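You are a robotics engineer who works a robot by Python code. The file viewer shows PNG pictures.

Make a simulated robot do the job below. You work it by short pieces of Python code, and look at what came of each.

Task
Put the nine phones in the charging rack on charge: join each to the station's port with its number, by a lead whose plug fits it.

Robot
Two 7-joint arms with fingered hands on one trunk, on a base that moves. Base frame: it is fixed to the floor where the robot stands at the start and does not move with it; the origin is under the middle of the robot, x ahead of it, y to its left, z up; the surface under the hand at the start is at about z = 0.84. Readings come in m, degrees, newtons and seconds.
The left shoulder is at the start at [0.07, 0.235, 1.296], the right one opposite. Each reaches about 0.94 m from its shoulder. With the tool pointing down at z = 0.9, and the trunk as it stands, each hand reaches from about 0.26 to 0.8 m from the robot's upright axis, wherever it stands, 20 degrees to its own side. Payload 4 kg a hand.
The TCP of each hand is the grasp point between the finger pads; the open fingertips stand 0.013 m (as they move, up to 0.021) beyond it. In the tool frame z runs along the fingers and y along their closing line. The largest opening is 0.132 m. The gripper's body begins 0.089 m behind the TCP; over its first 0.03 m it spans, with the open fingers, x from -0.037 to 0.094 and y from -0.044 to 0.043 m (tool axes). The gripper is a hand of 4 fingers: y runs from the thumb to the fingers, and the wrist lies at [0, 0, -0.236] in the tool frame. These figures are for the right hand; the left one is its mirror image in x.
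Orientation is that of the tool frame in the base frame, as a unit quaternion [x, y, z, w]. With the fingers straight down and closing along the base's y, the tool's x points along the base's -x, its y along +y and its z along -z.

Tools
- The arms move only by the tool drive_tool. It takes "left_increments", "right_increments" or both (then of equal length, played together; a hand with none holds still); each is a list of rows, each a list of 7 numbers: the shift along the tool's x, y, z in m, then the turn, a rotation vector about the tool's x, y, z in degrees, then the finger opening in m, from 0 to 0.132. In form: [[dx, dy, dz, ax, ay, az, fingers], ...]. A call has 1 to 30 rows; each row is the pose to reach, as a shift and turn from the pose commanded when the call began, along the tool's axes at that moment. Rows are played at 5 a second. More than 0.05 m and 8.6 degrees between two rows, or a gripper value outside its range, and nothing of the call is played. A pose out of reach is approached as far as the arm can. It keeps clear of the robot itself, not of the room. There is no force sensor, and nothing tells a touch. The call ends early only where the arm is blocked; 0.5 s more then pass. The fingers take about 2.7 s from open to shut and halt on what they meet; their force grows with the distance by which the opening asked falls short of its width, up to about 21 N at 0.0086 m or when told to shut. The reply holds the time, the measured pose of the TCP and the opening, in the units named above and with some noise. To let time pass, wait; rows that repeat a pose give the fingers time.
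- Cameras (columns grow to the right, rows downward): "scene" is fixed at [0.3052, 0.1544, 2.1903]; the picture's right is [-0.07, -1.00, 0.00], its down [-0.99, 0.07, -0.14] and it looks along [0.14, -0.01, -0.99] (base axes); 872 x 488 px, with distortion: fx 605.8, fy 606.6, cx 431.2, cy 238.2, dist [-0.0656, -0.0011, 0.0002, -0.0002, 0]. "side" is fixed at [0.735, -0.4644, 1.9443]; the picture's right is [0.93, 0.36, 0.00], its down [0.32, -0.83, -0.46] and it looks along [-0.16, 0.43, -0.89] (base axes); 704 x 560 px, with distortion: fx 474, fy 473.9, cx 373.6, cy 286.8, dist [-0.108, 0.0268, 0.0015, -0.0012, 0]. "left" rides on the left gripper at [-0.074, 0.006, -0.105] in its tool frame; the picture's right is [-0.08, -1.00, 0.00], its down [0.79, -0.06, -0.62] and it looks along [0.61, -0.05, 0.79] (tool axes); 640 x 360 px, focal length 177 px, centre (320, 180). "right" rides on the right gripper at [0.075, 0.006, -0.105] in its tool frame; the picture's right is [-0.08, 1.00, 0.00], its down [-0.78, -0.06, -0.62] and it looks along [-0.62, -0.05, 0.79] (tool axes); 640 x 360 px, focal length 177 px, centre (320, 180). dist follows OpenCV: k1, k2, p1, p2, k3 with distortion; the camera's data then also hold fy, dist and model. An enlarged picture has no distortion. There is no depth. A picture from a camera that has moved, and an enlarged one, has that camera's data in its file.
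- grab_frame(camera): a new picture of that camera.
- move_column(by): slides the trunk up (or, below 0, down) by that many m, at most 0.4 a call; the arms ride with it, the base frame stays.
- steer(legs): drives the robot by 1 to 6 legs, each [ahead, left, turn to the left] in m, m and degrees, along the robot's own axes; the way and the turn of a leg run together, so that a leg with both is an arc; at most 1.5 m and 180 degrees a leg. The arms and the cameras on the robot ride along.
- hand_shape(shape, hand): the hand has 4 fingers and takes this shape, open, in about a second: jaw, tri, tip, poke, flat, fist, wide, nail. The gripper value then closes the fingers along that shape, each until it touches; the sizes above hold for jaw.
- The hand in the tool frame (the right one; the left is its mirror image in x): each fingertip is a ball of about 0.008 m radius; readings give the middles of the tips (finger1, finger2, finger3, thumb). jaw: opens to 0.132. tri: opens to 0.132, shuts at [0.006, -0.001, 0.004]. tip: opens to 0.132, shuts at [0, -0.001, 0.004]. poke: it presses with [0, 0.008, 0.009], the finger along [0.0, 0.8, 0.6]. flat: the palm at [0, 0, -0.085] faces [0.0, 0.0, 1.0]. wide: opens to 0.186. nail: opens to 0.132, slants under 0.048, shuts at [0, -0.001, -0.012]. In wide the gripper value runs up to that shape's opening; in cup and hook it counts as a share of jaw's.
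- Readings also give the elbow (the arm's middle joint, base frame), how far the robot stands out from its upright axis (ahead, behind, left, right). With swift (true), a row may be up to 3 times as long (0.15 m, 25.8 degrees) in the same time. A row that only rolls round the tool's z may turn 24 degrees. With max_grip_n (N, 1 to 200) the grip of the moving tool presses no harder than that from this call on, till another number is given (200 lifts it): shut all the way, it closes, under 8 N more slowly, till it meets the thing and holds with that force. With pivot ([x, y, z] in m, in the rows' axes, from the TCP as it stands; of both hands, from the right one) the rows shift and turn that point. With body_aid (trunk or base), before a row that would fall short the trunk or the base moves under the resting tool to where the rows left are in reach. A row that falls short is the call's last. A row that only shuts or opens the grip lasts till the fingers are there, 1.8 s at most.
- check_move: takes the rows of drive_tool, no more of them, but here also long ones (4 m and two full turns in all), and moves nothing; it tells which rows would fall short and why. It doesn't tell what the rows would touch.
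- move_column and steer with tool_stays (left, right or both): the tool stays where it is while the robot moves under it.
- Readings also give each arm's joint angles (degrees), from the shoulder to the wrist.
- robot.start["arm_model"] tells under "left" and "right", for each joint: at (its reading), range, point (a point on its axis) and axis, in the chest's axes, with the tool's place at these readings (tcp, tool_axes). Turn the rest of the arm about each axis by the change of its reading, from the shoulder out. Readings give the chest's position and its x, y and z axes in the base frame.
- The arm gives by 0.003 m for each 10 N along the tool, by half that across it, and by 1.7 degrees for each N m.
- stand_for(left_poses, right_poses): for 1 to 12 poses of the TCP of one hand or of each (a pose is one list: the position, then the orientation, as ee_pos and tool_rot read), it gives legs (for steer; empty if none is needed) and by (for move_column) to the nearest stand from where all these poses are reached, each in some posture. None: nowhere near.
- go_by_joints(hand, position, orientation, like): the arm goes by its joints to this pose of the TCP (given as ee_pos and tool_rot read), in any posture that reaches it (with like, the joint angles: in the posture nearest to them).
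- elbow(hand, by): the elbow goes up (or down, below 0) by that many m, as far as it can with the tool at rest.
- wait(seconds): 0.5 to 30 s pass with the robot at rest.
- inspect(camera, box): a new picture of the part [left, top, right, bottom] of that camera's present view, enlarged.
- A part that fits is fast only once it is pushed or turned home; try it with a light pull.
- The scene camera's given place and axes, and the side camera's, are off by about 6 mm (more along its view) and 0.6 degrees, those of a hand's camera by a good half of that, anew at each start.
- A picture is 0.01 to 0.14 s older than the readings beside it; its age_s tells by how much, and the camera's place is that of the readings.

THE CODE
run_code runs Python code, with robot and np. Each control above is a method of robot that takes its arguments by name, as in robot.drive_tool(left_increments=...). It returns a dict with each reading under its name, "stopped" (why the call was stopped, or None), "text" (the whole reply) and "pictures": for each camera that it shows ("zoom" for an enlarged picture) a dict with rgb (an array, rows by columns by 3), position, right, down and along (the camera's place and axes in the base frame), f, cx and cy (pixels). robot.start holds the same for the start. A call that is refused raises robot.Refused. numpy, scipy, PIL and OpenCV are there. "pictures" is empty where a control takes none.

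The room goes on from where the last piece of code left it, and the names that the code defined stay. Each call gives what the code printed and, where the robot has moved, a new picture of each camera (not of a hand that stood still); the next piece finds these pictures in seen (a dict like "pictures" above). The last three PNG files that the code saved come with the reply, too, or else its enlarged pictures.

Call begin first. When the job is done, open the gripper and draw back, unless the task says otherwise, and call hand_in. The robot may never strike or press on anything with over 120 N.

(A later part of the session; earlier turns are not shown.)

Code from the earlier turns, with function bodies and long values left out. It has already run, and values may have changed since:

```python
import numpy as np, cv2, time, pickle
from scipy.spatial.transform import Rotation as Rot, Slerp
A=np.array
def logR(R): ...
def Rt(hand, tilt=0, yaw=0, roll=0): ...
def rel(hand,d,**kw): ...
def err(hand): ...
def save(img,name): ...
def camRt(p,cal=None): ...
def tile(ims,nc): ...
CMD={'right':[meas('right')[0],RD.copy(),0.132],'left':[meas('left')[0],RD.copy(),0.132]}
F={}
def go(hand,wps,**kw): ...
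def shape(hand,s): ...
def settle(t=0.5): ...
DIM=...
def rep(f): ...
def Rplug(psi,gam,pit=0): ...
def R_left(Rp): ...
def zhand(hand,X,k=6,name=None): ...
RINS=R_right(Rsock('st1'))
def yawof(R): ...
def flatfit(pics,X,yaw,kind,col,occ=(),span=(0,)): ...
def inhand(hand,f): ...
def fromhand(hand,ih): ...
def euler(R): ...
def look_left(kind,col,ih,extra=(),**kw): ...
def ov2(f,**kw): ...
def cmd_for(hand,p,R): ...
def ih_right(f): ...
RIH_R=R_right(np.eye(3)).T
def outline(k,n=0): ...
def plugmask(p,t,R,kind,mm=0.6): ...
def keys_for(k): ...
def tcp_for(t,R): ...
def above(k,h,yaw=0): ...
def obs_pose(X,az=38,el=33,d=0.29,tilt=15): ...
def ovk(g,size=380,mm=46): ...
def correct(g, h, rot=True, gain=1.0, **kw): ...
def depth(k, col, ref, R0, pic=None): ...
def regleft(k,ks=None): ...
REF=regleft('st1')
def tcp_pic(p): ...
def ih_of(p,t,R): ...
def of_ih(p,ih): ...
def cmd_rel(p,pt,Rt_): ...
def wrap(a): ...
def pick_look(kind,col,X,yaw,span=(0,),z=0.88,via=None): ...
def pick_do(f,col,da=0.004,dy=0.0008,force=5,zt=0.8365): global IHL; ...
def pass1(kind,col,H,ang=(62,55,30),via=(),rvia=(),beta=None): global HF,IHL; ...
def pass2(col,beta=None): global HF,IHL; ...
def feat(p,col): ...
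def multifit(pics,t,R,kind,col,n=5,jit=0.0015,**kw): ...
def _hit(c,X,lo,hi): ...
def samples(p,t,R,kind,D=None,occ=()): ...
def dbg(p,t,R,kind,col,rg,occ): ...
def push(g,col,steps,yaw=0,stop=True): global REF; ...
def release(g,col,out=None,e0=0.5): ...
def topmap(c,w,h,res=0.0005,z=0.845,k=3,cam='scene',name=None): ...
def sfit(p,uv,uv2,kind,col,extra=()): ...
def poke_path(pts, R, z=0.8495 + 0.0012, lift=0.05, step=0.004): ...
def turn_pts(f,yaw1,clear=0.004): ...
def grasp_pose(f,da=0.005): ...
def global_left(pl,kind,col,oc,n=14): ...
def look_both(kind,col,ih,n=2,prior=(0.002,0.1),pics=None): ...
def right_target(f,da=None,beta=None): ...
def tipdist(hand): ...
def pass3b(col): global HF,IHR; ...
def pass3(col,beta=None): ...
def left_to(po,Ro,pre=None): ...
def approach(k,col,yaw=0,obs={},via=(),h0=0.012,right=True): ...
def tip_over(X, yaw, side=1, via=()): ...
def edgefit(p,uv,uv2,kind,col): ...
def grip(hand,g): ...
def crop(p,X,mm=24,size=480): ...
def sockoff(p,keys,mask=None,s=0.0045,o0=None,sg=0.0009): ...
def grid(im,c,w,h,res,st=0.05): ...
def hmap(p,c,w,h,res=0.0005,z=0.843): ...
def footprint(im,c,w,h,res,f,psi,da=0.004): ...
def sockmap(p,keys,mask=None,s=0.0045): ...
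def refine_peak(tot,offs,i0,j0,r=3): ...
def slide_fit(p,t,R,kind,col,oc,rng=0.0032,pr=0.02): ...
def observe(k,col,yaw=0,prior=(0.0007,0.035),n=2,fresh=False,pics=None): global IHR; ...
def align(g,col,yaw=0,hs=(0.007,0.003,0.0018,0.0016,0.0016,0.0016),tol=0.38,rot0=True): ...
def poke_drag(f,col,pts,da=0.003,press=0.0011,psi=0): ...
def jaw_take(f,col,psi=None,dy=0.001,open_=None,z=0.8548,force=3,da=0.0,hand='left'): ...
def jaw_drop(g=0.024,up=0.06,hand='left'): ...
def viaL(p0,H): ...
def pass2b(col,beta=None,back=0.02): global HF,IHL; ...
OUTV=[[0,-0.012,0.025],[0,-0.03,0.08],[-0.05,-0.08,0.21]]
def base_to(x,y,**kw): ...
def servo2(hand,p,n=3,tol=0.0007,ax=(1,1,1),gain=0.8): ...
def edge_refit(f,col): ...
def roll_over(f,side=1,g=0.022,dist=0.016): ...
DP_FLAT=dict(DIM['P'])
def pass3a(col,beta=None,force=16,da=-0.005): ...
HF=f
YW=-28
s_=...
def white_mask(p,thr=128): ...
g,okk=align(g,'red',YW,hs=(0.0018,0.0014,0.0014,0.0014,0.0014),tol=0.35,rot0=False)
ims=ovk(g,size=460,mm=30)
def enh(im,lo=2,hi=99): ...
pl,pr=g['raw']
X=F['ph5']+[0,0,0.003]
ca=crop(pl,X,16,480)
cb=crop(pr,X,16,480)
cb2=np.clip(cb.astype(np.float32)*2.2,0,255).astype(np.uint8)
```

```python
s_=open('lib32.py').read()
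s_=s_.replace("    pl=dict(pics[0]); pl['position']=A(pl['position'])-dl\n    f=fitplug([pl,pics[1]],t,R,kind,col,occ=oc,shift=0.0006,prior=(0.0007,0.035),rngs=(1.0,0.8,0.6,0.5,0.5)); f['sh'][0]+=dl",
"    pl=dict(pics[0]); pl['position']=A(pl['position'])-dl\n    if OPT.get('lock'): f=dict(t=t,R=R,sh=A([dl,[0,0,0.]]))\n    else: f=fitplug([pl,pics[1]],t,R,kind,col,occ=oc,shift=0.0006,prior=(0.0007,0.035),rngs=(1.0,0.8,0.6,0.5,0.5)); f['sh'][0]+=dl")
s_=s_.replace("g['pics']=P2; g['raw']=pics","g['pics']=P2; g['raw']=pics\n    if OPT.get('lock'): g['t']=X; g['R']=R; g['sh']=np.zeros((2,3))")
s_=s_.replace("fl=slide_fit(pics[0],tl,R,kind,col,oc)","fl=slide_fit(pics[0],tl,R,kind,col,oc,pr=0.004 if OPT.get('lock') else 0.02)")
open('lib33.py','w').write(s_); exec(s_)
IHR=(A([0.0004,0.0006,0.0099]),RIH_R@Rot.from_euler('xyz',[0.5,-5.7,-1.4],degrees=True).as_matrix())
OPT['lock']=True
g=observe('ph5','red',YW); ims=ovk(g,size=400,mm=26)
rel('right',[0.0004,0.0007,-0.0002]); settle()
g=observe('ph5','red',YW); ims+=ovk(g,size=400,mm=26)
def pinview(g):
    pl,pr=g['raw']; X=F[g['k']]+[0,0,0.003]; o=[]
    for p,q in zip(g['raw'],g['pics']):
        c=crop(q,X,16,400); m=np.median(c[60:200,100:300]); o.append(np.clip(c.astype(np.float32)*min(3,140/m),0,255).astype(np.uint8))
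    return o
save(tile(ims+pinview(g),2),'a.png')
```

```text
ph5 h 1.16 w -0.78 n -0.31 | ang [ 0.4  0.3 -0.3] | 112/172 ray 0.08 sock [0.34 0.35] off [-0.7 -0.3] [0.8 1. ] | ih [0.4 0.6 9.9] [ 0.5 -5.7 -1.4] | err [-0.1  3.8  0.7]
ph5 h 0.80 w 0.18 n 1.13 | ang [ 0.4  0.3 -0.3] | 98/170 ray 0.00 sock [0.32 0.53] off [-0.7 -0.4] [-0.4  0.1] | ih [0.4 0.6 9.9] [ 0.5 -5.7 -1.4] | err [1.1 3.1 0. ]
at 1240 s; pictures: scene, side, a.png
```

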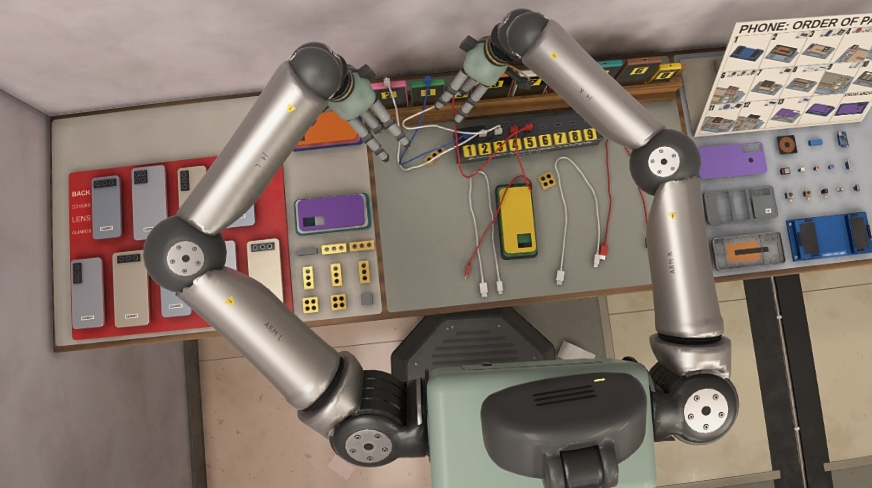

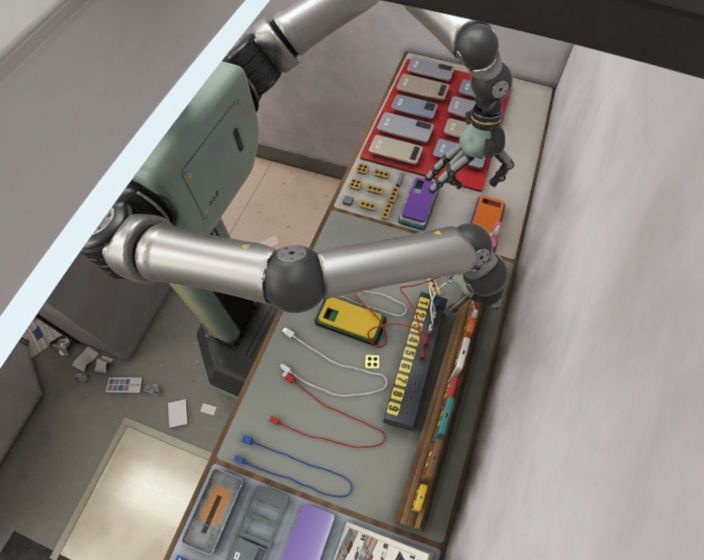

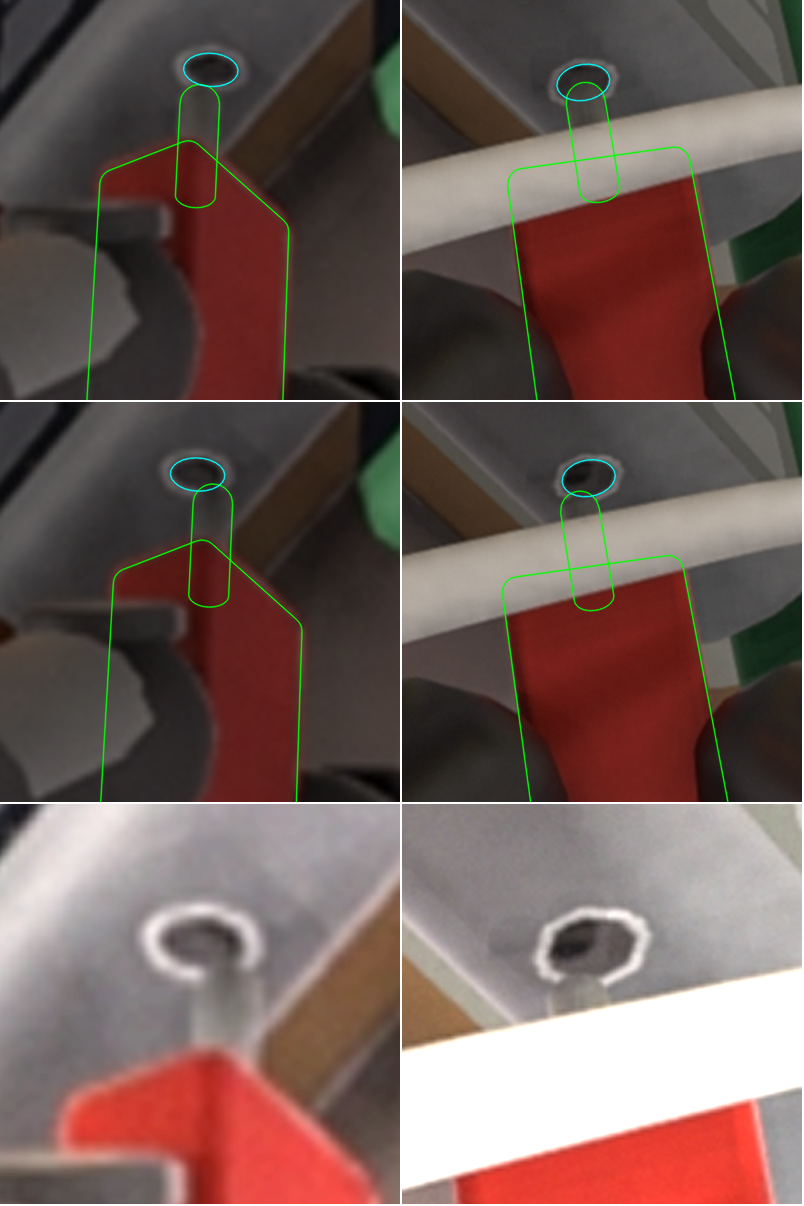

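```python
def fine(g,col,yaw=0,h=0.0013,tol=0.42,n=6,gain=0.5):
    for i in range(n):
        if np.hypot(*g['d'][1:])<tol: return g,True
        if g['good']<0.45*g['n'] or g['gapray']>0.6 or min(g['cs'])<0.14 or np.hypot(*g['d'][1:])>2.5: print('doubtful'); return g,False
        d=F[g['k']]+A([0,0,h])-g['tip']; m=np.linalg.norm(d[:2]); d[:2]*=max(gain,min(1,0.00042/m)); d[2]*=0.6
        rel('right',d,step=0.004); settle(); g=observe(g['k'],col,yaw)
    return g,np.hypot(*g['d'][1:])<tol+0.1
g,okk=fine(g,'red',YW); print(okk); save(tile(pinview(g),2),'a.png'); e0=err('right')[0][2]
```

```text
ph5 h 1.23 w 0.27 n 0.23 | ang [ 0.4  0.2 -0.3] | 100/169 ray 0.06 sock [0.32 0.48] off [-0.5 -0.4] [0.5 1.6] | ih [0.4 0.6 9.9] [ 0.5 -5.7 -1.4] | err [-0.1  3.7  0.7]
True
at 1241 s; pictures: scene, side, a.png
```

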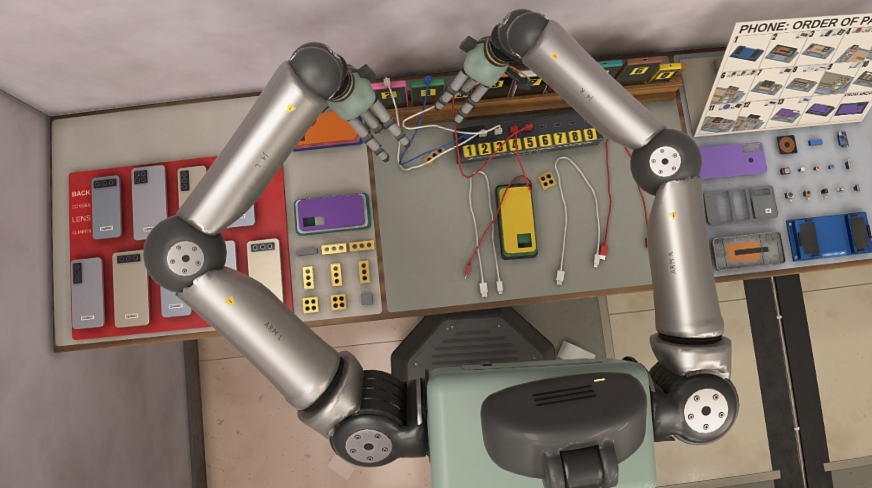

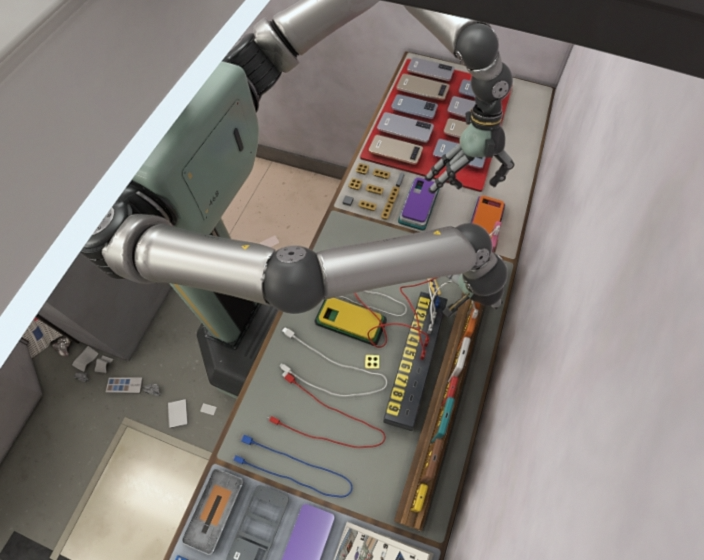

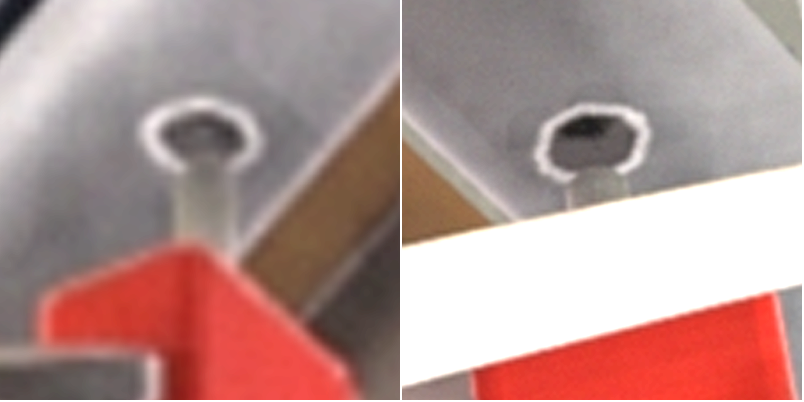

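```python
def push2(g,col,steps,e0,lim=7.5):
    global REF
    k=g['k']; REF=g['pics'][0]; out=[]; tot=0; h0=-g['d'][0]; Ls=DIM[g['kind']]['Ls']
    for dz in steps:
        rel('right',[0,0,-dz],step=0.0015,max_grip_n=20,tol=0.013); tot+=dz*1000; f=depth(k,col,REF,g['Rs']); out.append(f); e=err('right')[0][2]-e0
        if f['depth']<0.6 and tot-h0>3.4: print('not entering'); break
        if e>lim: print('force limit'); break
        if f['depth']>Ls-0.5 and e>4.0: print('seated'); break
    return out
out=push2(g,'red',[0.003,0.0025,0.003,0.003,0.002,0.002,0.0015,0.001],e0); ims=[ov2(f,size=300,mm=46)[0] for f in out]
save(tile(ims,4),'a.png')
```

```text
ph5 depth 1.40 of 8.8 miss 0.51 ang [-0.1 -0.7 -1.5] 52/62 | cmd z 1.0079 err [0.5 3.9 2.7] gap 0.0068
ph5 depth 2.55 of 8.8 miss 0.33 ang [-0.3 -0.  -0.8] 53/66 | cmd z 1.0054 err [1.1 5.2 2.4] gap 0.0068
ph5 depth 3.17 of 8.8 miss 0.49 ang [ 0.3 -0.9 -1.4] 52/66 | cmd z 1.0024 err [1.2 3.9 4. ] gap 0.0073
ph5 depth 4.90 of 8.8 miss 0.32 ang [ 0.3 -0.2 -0.9] 55/67 | cmd z 0.9994 err [0.3 3.5 5. ] gap 0.0073
ph5 depth 7.33 of 8.8 miss 0.26 ang [ 0.3 -0.4 -0.6] 55/66 | cmd z 0.9974 err [0.4 3.9 5.4] gap 0.0073
ph5 depth 9.30 of 8.8 miss 0.42 ang [ 1.  -0.7 -2.1] 54/67 | cmd z 0.9954 err [0.8 3.5 5.3] gap 0.0073
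seated
at 1246 s; pictures: scene, right, side, a.png
```

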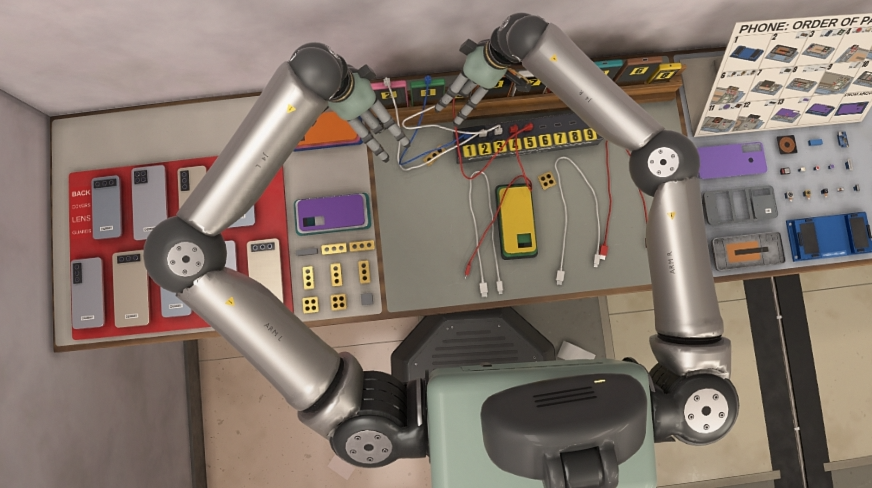

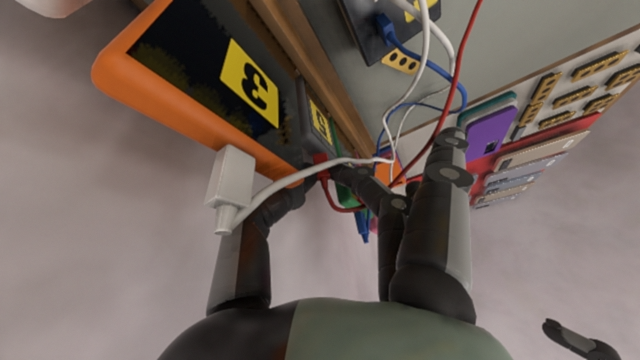

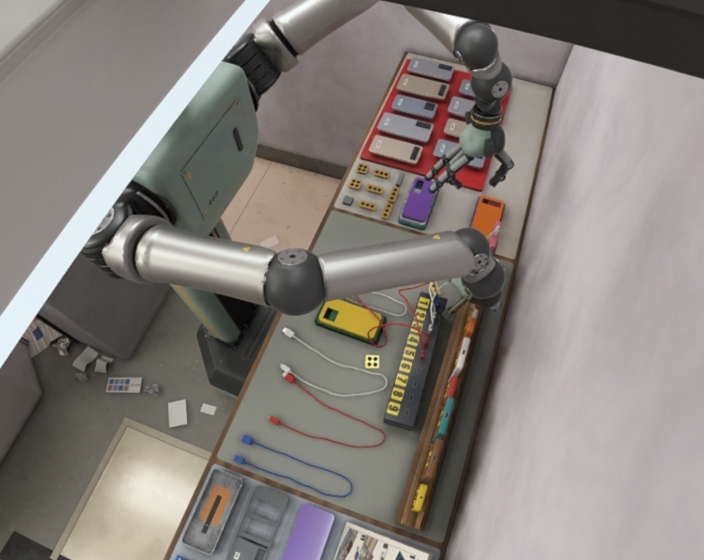

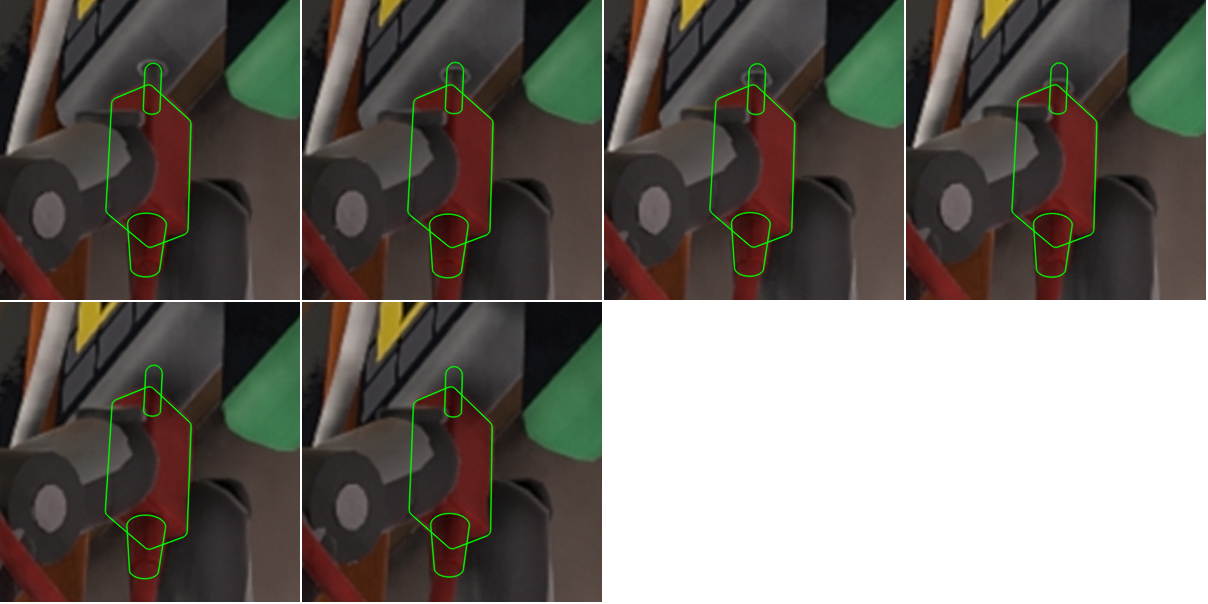

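```python
out=push(g,'red',[0.0015])
o2=release(g,'red',e0=0.8,out=[[0,-0.003,0.025],[-0.005,-0.015,0.09],[-0.07,-0.09,0.17]]); save(tile([ov2(f,size=300,mm=46)[0] for f in out+o2],4),'b.png')
OPT.clear(); DIM['P']=DP_FLAT
go('right',[([0.62,-0.18,1.20],RINS),([0.60,-0.28,1.20],RINS)])
go('left',[([0.62,0.22,1.14],Rt('left',10,-35)),([0.50,0.22,1.12],Rt('left',0,0))])
im,p=topmap([0.59,-0.12],0.70,0.52,res=0.0007,k=2,name='a.png')
```

```text
ph5 depth 9.23 of 8.8 miss 0.41 ang [ 0.4 -0.6 -0.6] 50/66 | cmd z 0.9939 err [2.6 3.2 6.1] gap 0.0074
ph5 depth 8.83 of 8.8 miss 0.42 ang [ 0.4 -1.5 -0.7] 56/66 | cmd z 0.9995 err [0.2 3.2 0.7] gap 0.0074
ph5 depth 9.17 of 8.8 miss 0.43 ang [-0.3 -1.4 -0.4] 51/66 | cmd z 1.0007 err [ 0.3  3.2 -0.4] gap 0.0074
ph5 depth 8.92 of 8.8 miss 0.20 ang [2.7 0.5 0.8] 72/85 | cmd z 1.1687 err [0.3 4.2 0.1] gap 0.0295
at 1260 s; pictures: scene, right, left, side, b.png, a.png
```

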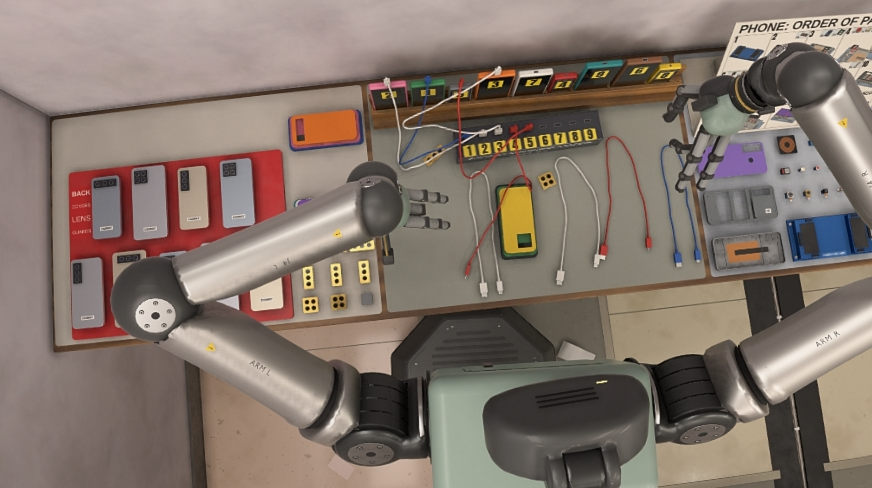

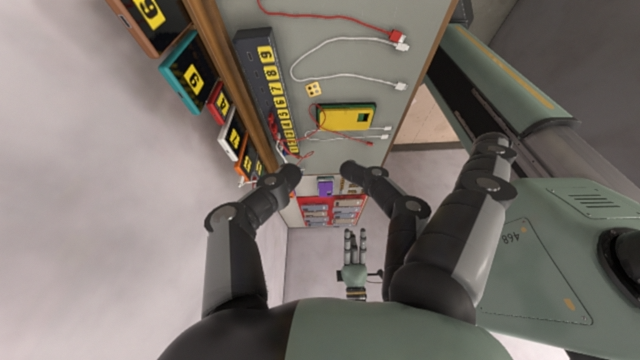

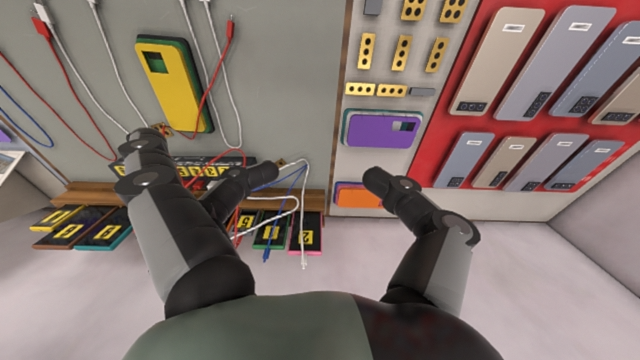

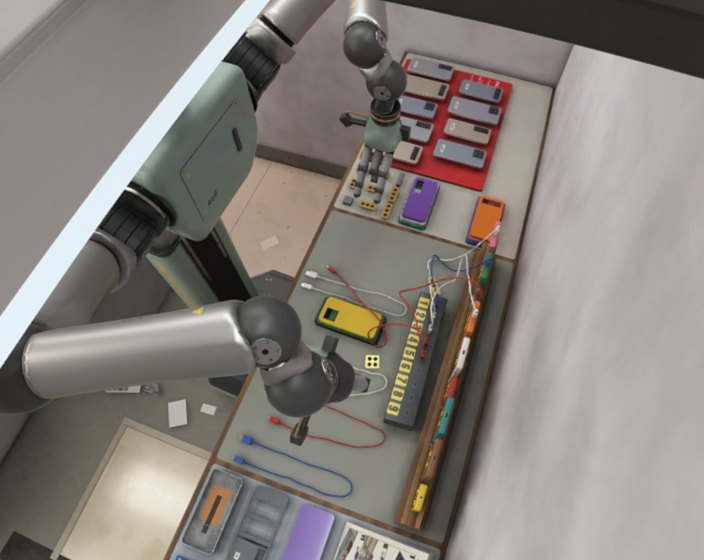

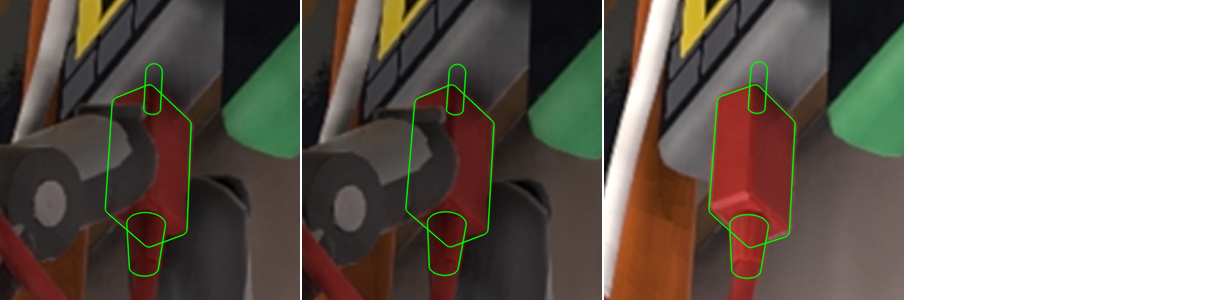

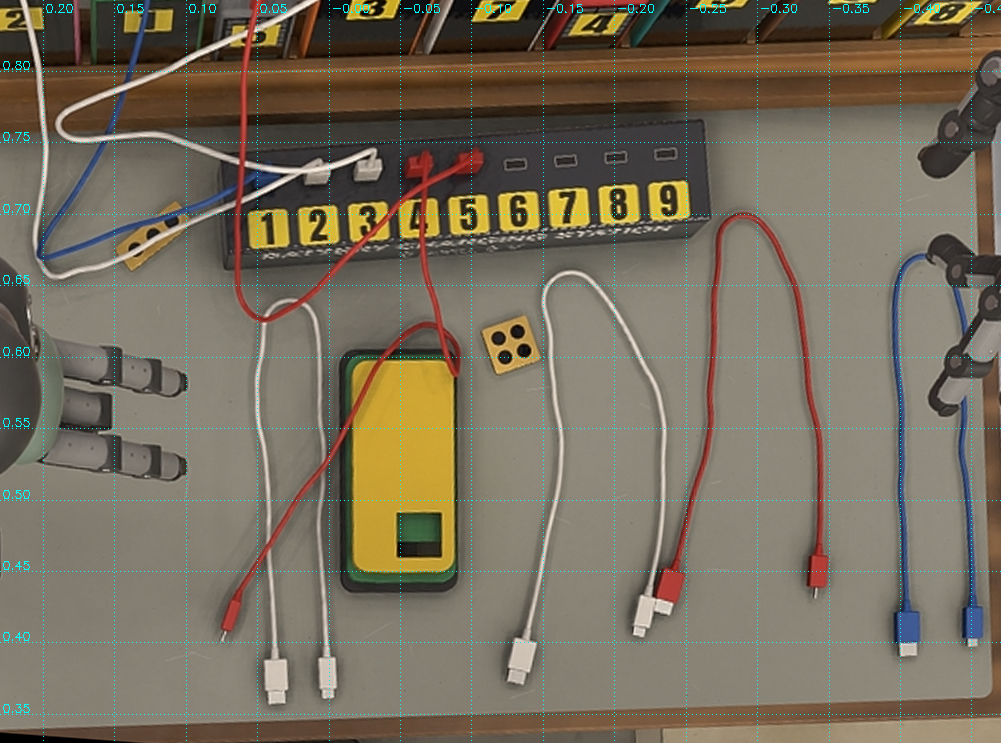

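```python
grip('left',0.026); grip('right',0.024)
base_to(0.06,-0.21)
f=pick_look('A','white',[0.39,-0.135],170,span=(0,-6,6))
ims=pick_do(f,'white',zt=0.836); save(tile(ims,2),'a.png')
```

```text
base [ 0.0597 -0.2075  0.    ] 0
plug [ 0.393  -0.1339  0.8447] 166.6 good 104/122 rms 0.08 sd [0.13 0.03 0.22 0.17 0.17 0.18]
fine [-0.6645 -1.7837] good 124/124 rms 0.06 sd [0.11 0.04 0.18 0.17 0.16 0.14] zerr -0.3
pos [0.3872, -0.1349, 0.8371] f2 [0.0, 0.0204, -0.0108] th [-0.0002, -0.0224, -0.0129] gap 0.026
pos [0.387, -0.1353, 0.8517] f2 [-0.0003, 0.0122, -0.011] th [0.0007, -0.0184, -0.013] gap 0.0118
in hand [ 4.3095 -2.1401 -7.9156] [ 2.7 -0.9 -0.6] good 90/97 rms 0.05 sd [0.35 0.06 0.45 0.66 0.61 0.21]
at 1274 s; pictures: scene, right, left, side, a.png
```

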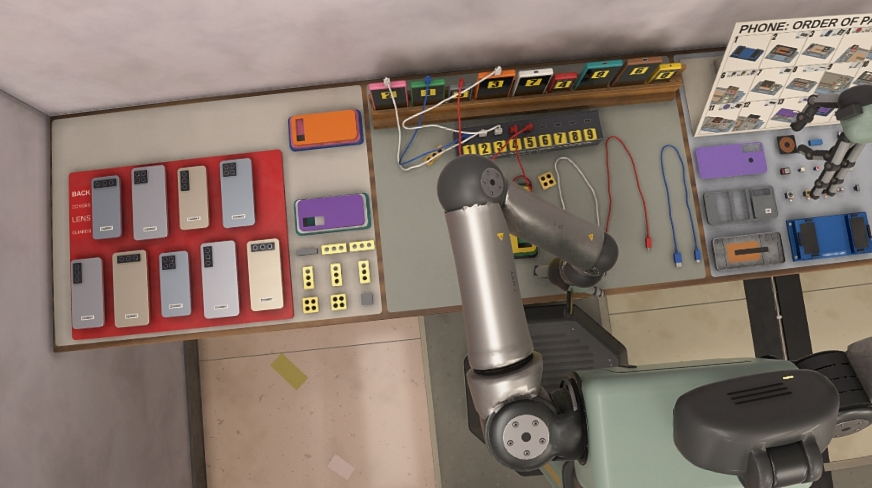

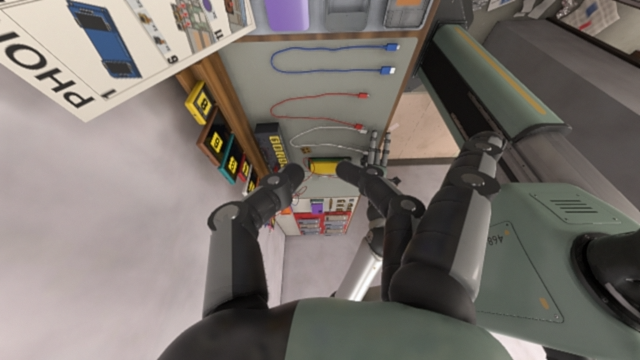

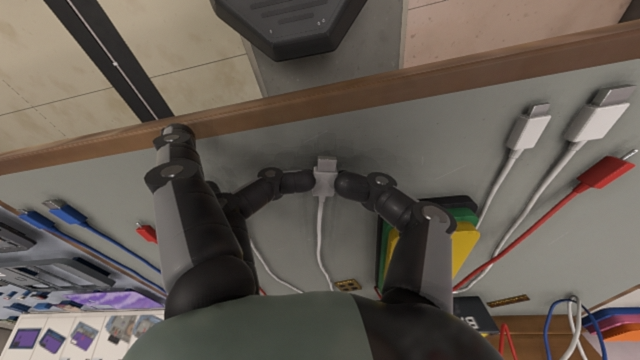

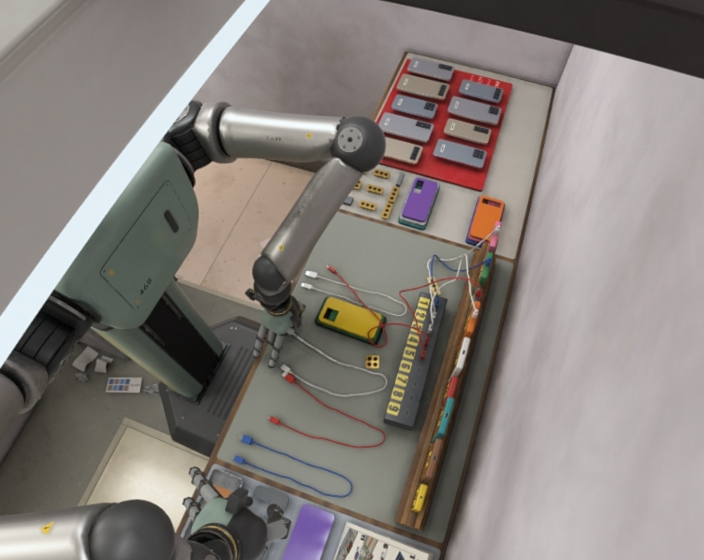

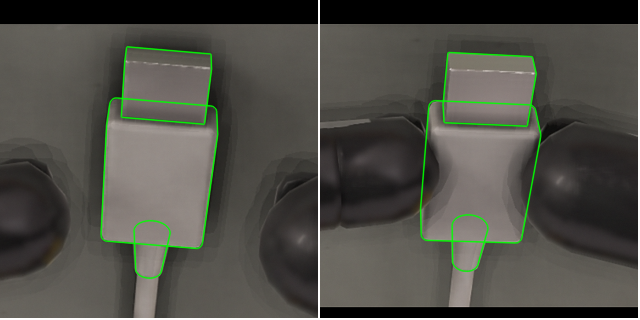

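```python
def full_pass(kind,col,H,via,rvia,force=16):
    ims=pass1(kind,col,H,via=via,rvia=rvia)
    ims=pass2(col)
    pc,Rc_=right_target(HF); a_=np.linalg.norm(np.degrees(logR(CMD['right'][1].T@Rc_)))
    if a_>7: ims,a_=pass2b(col)
    if a_<7 and HF['good']>0.62*HF['n']:
        pass3a(col,force=force); ims+=pass3b(col); return ims,HF['good']>0.55*HF['n']
    print('held back'); return ims,False
H=A([0.58,-0.135,1.13]); p0=CMD['left'][0]
vl=[([0.41,-0.16,0.96],Rt('left',0,-20)),([0.50,-0.16,1.06],Rt('left',0,-70)),(H+[-0.02,0.0,-0.02],R_left(Rplug(70,30,15)))]
ims,okp=full_pass('A','white',H,vl,[(H+[0,-0.24,0.04],RINS)]); save(tile(ims,2),'a.png'); print(okp)
```

```text
pos [0.5779, -0.1399, 1.13] f2 [-0.0003, 0.0122, -0.011] th [0.0001, -0.0172, -0.013] gap 0.0114
good 104/149 rms 0.06 sd [0.57 0.66 0.69 0.37 0.29 0.43] [ 4.4329 -1.5543 -5.3787] [  4.5 -12.   -0.4] [ 1.2867 -0.1306 -0.3017]
good 127/158 rms 0.05 sd [0.57 0.63 0.6  0.33 0.28 0.26] [ 3.4413 -1.9389 -6.4035] [  4.8 -13.7  -0.5] [-0.4198 -0.6673  0.8946]
to go [-0.6548  1.3143 22.1914] [ 1.8323  0.0312 -0.1862]
left over [0.0583 0.6189 0.1186]
pos [0.5735, -0.1472, 1.1404] f2 [-0.0004, 0.012, 0.0049] th [-0.0001, -0.0069, 0.0027] gap 0.0044
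pos [0.5735, -0.147, 1.141] f2 [-0.0004, 0.012, 0.0049] th [-0.0001, -0.0069, 0.0027] gap 0.0045
right holds good 149/171 rms 0.07 sd [0.71 0.82 0.77 0.41 0.23 0.23] [0.7418 3.0063 8.1916] [ 6.7 -3.5 -3.4]
True
at 1296 s; pictures: scene, right, left, side, a.png
```

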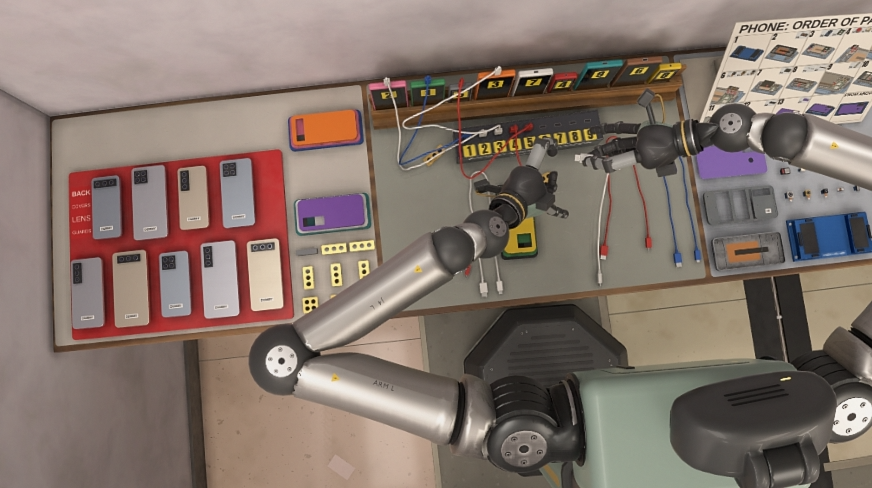

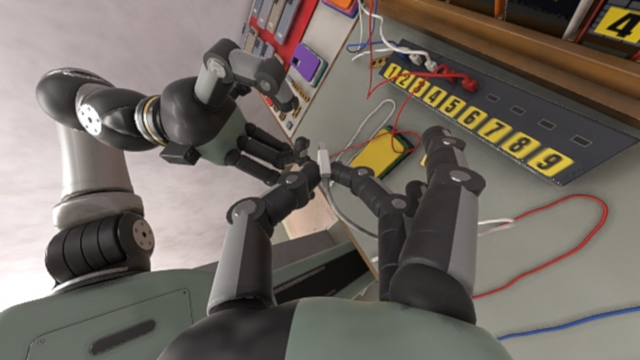

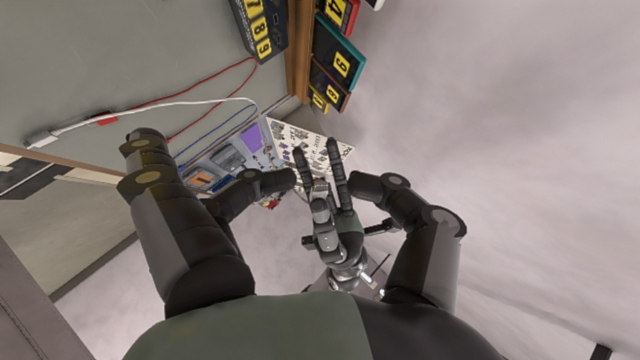

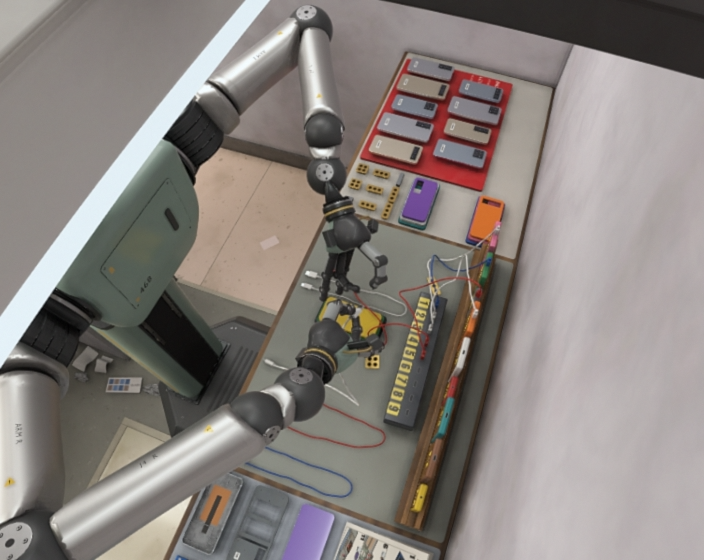

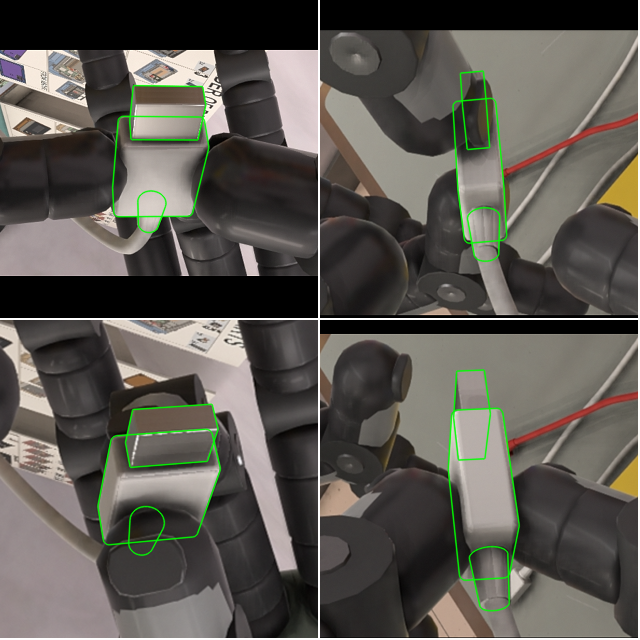

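```python
go('left',[(CMD['left'][0]+[-0.02,0.03,0.0],None,0.06)])
base_to(0.08,-0.11,tool_stays='right')
g=approach('st6','white',obs=dict(az=36,el=28,d=0.30,tilt=20)); ims=ovk(g,size=318)
save(tile(ims,2),'a.png')
```

```text
base [ 0.0849 -0.1121 -0.    ] 0
pos [0.7234, -0.121, 0.9467] f2 [-0.0004, 0.012, 0.0049] th [0.0005, -0.0068, 0.0028] gap 0.0042
st6 h 13.22 w 1.18 n 2.55 | ang [-1.2  0.1 -0.1] | 185/211 ray 0.04 sock [0.92 0.79] off [ 0.7 -1.9] [-1.4  0.6] | ih [1.5 2.8 7.1] [ 5.  -3.5 -3.6] | err [1. 2. 0.]
at 1317 s; pictures: scene, right, left, side, a.png
```

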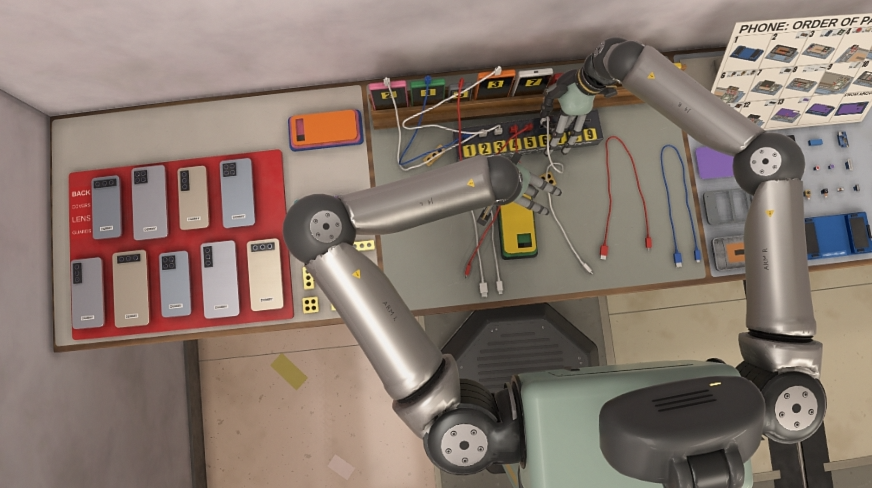

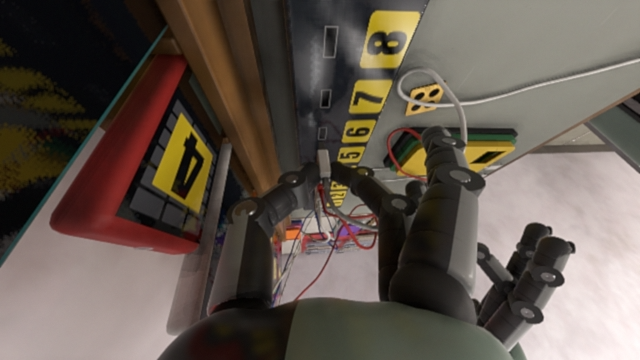

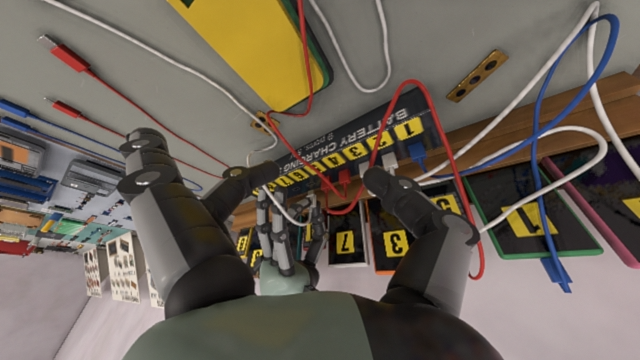

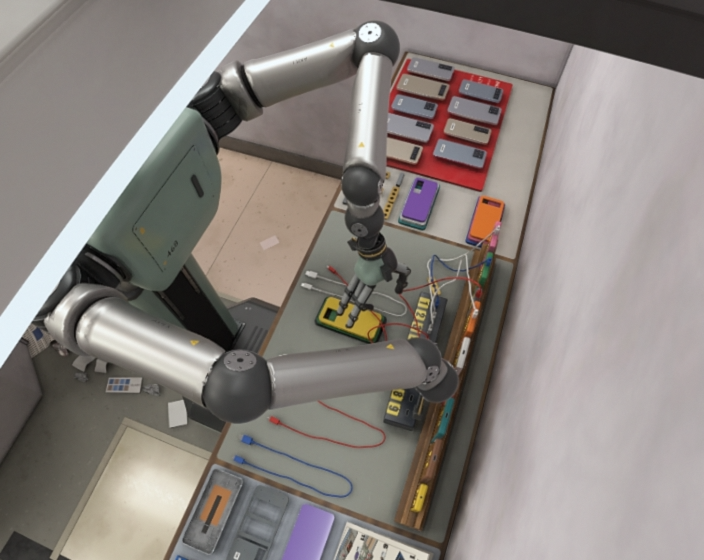

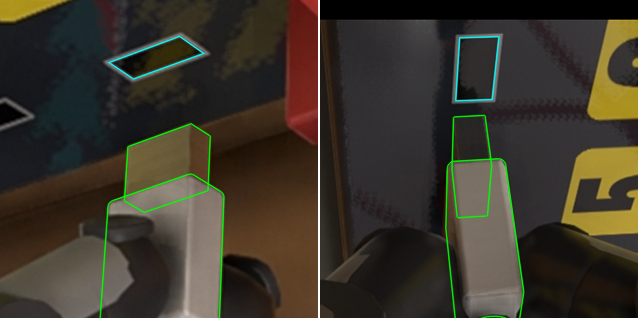

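```python
def insert(g,col,steps,yaw=0):
    g,okk=align(g,col,yaw,hs=(0.007,0.003,0.0018),tol=0.4)
    if not okk: g,okk=fine(g,col,yaw,h=0.0016,tol=0.45)
    ims=ovk(g,size=300,mm=36); e0=err('right')[0][2]; print('aligned',okk,e0)
    out=[]
    if okk and -g['d'][0]<3:
        out=push2(g,col,steps,e0,lim=8.5); ims+=[ov2(f,size=300,mm=46)[0] for f in out]
    return g,e0,out,ims
SA=[0.004,0.004,0.004,0.003,0.002,0.002,0.0015]
g,e0,out,ims=insert(g,'white',SA); save(tile(ims,4),'a.png')
```

```text
st6 h 6.43 w 0.49 n -0.55 | ang [-0.4  0.2 -0.5] | 185/215 ray 0.02 sock [0.93 0.6 ] off [ 0.6 -2. ] [-2.   0.4] | ih [1.5 2.8 7.2] [ 5.  -3.5 -3.7] | err [0.1 3.4 0.1]
st6 h 2.84 w -0.03 n 0.14 | ang [-0.5  0.1 -0.4] | 200/221 ray 0.02 sock [0.78 0.46] off [ 0.7 -1.9] [-2.1  0.4] | ih [1.4 2.8 7.2] [ 5.  -3.5 -3.7] | err [1.1 3.1 0.6]
st6 h 1.78 w -0.30 n -0.35 | ang [-0.2  0.1 -0.5] | 187/220 ray 0.02 sock [0.71 0.45] off [ 0.7 -2.1] [-0.8  0.9] | ih [1.4 2.8 7.3] [ 5.  -3.5 -3.8] | err [-0.9  1.9  1.8]
aligned True 1.8
st6 depth 0.95 of 9.0 miss 0.38 ang [-1.1 -1.3  0.1] 67/82 | cmd z 0.9127 err [-1.5  3.3  1.8] gap 0.0045
st6 depth 2.86 of 9.0 miss 0.13 ang [-1.  -1.6 -0.2] 77/85 | cmd z 0.9087 err [-1.4  1.1  3.9] gap 0.0046
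st6 depth 4.38 of 9.0 miss 0.17 ang [-0.8 -1.8 -0.8] 72/80 | cmd z 0.9047 err [-1.3  2.4  5.1] gap 0.0052
st6 depth 5.13 of 9.0 miss 0.35 ang [-0.8 -2.4 -0.6] 73/80 | cmd z 0.9017 err [0.1 2.6 6.5] gap 0.0054
st6 depth 5.86 of 9.0 miss 0.42 ang [-0.4 -2.4 -0.6] 66/79 | cmd z 0.8997 err [-0.1  3.8  8.7] gap 0.0053
st6 depth 8.94 of 9.0 miss 0.32 ang [-0.7 -2.2 -0.6] 63/78 | cmd z 0.8977 err [-0.1  2.9  6.6] gap 0.0055
seated
at 1326 s; pictures: scene, right, side, a.png
```

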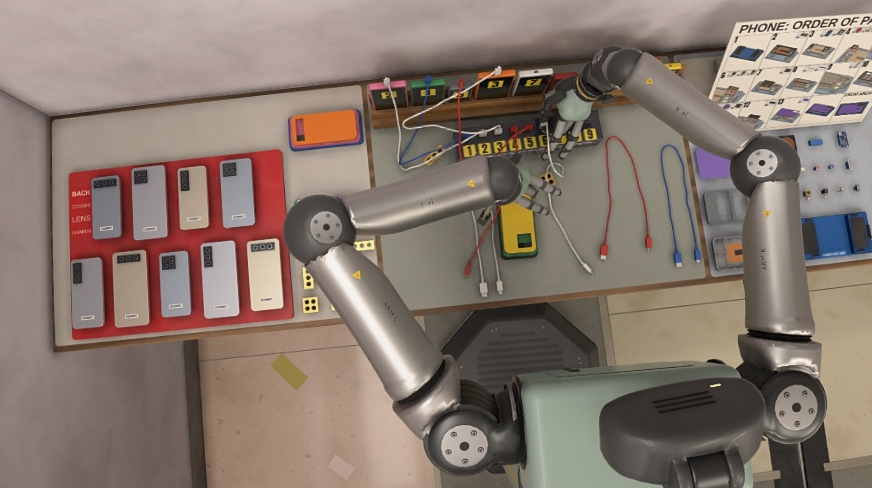

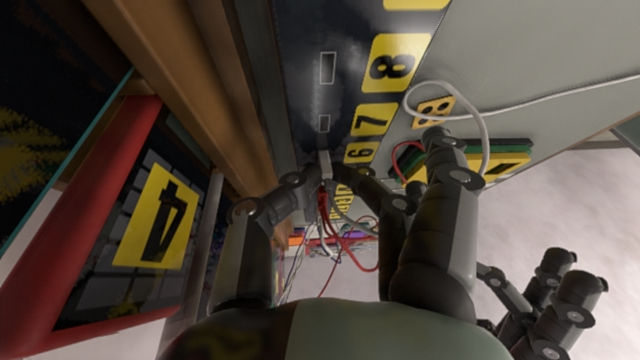

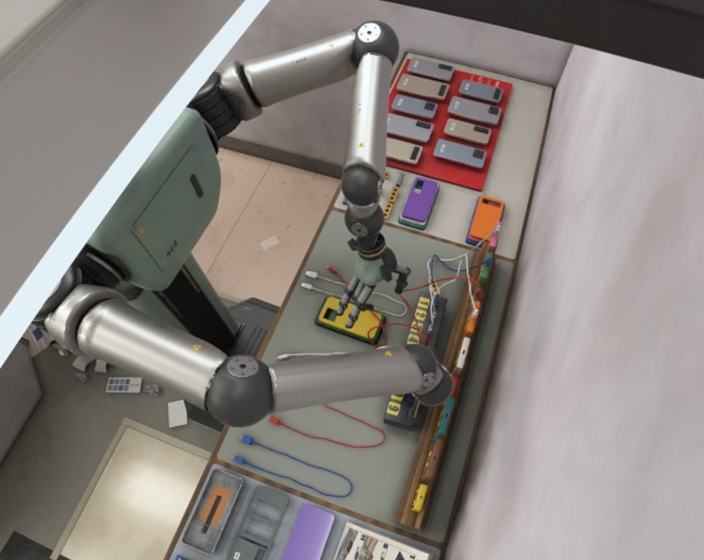

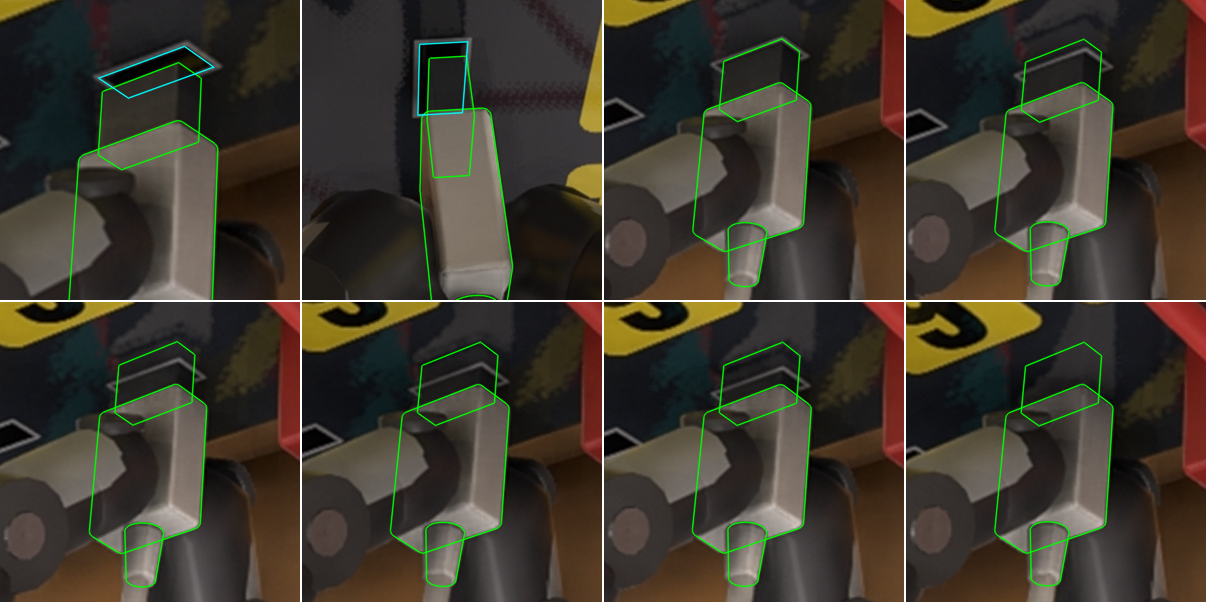

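```python
out=push(g,'white',[0.0015])
o2=release(g,'white',e0=1.0,out=OUTV); save(tile([ov2(f,size=300,mm=46)[0] for f in out+o2],4),'b.png')
go('left',[([0.54,0.03,1.05],Rt('left',0,-20)),([0.50,0.12,1.12],Rt('left',0,0))])
go('right',[([0.58,-0.26,1.16],Rt('right',0,70)),([0.50,-0.28,1.10],Rt('right',0,10))]); shape('right','jaw'); grip('right',0.022)
base_to(0.06,-0.27)
go('right',[([0.45,-0.40,0.97],Rt('right',0,0))])
p1=zhand('right',[0.41,-0.41,0.845],3); fB=flatfit([p1],[0.411,-0.405],180,'A','blue'); print(fB['t'],yawof(fB['R']),rep(fB))
im,p=topmap([0.59,-0.17],0.62,0.52,res=0.0007,k=2,name='a.png')
```

```text
st6 depth 9.66 of 9.0 miss 0.55 ang [-0.5 -2.5 -0.8] 73/78 | cmd z 0.8962 err [0.  2.9 8. ] gap 0.0056
st6 depth 9.41 of 9.0 miss 0.09 ang [-0.5 -2.6 -0.6] 71/78 | cmd z 0.9035 err [-0.4  3.   2.3] gap 0.0055
st6 depth 9.68 of 9.0 miss 0.14 ang [-0.5 -2.5 -0.4] 72/79 | cmd z 0.9047 err [-0.7  2.9  1.3] gap 0.0053
st6 depth 9.54 of 9.0 miss 0.35 ang [ 0.3 -0.9 -0.4] 100/104 | cmd z 1.1127 err [-1.   2.8  2.3] gap 0.0275
base [ 0.0569 -0.271   0.3   ] 3
[ 0.4106 -0.404   0.8449] -178.7025227946771 good 120/130 rms 0.10 sd [0.07 0.04 0.28 0.17 0.17 0.23]
at 1352 s; pictures: scene, right, left, side, b.png, a.png
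```

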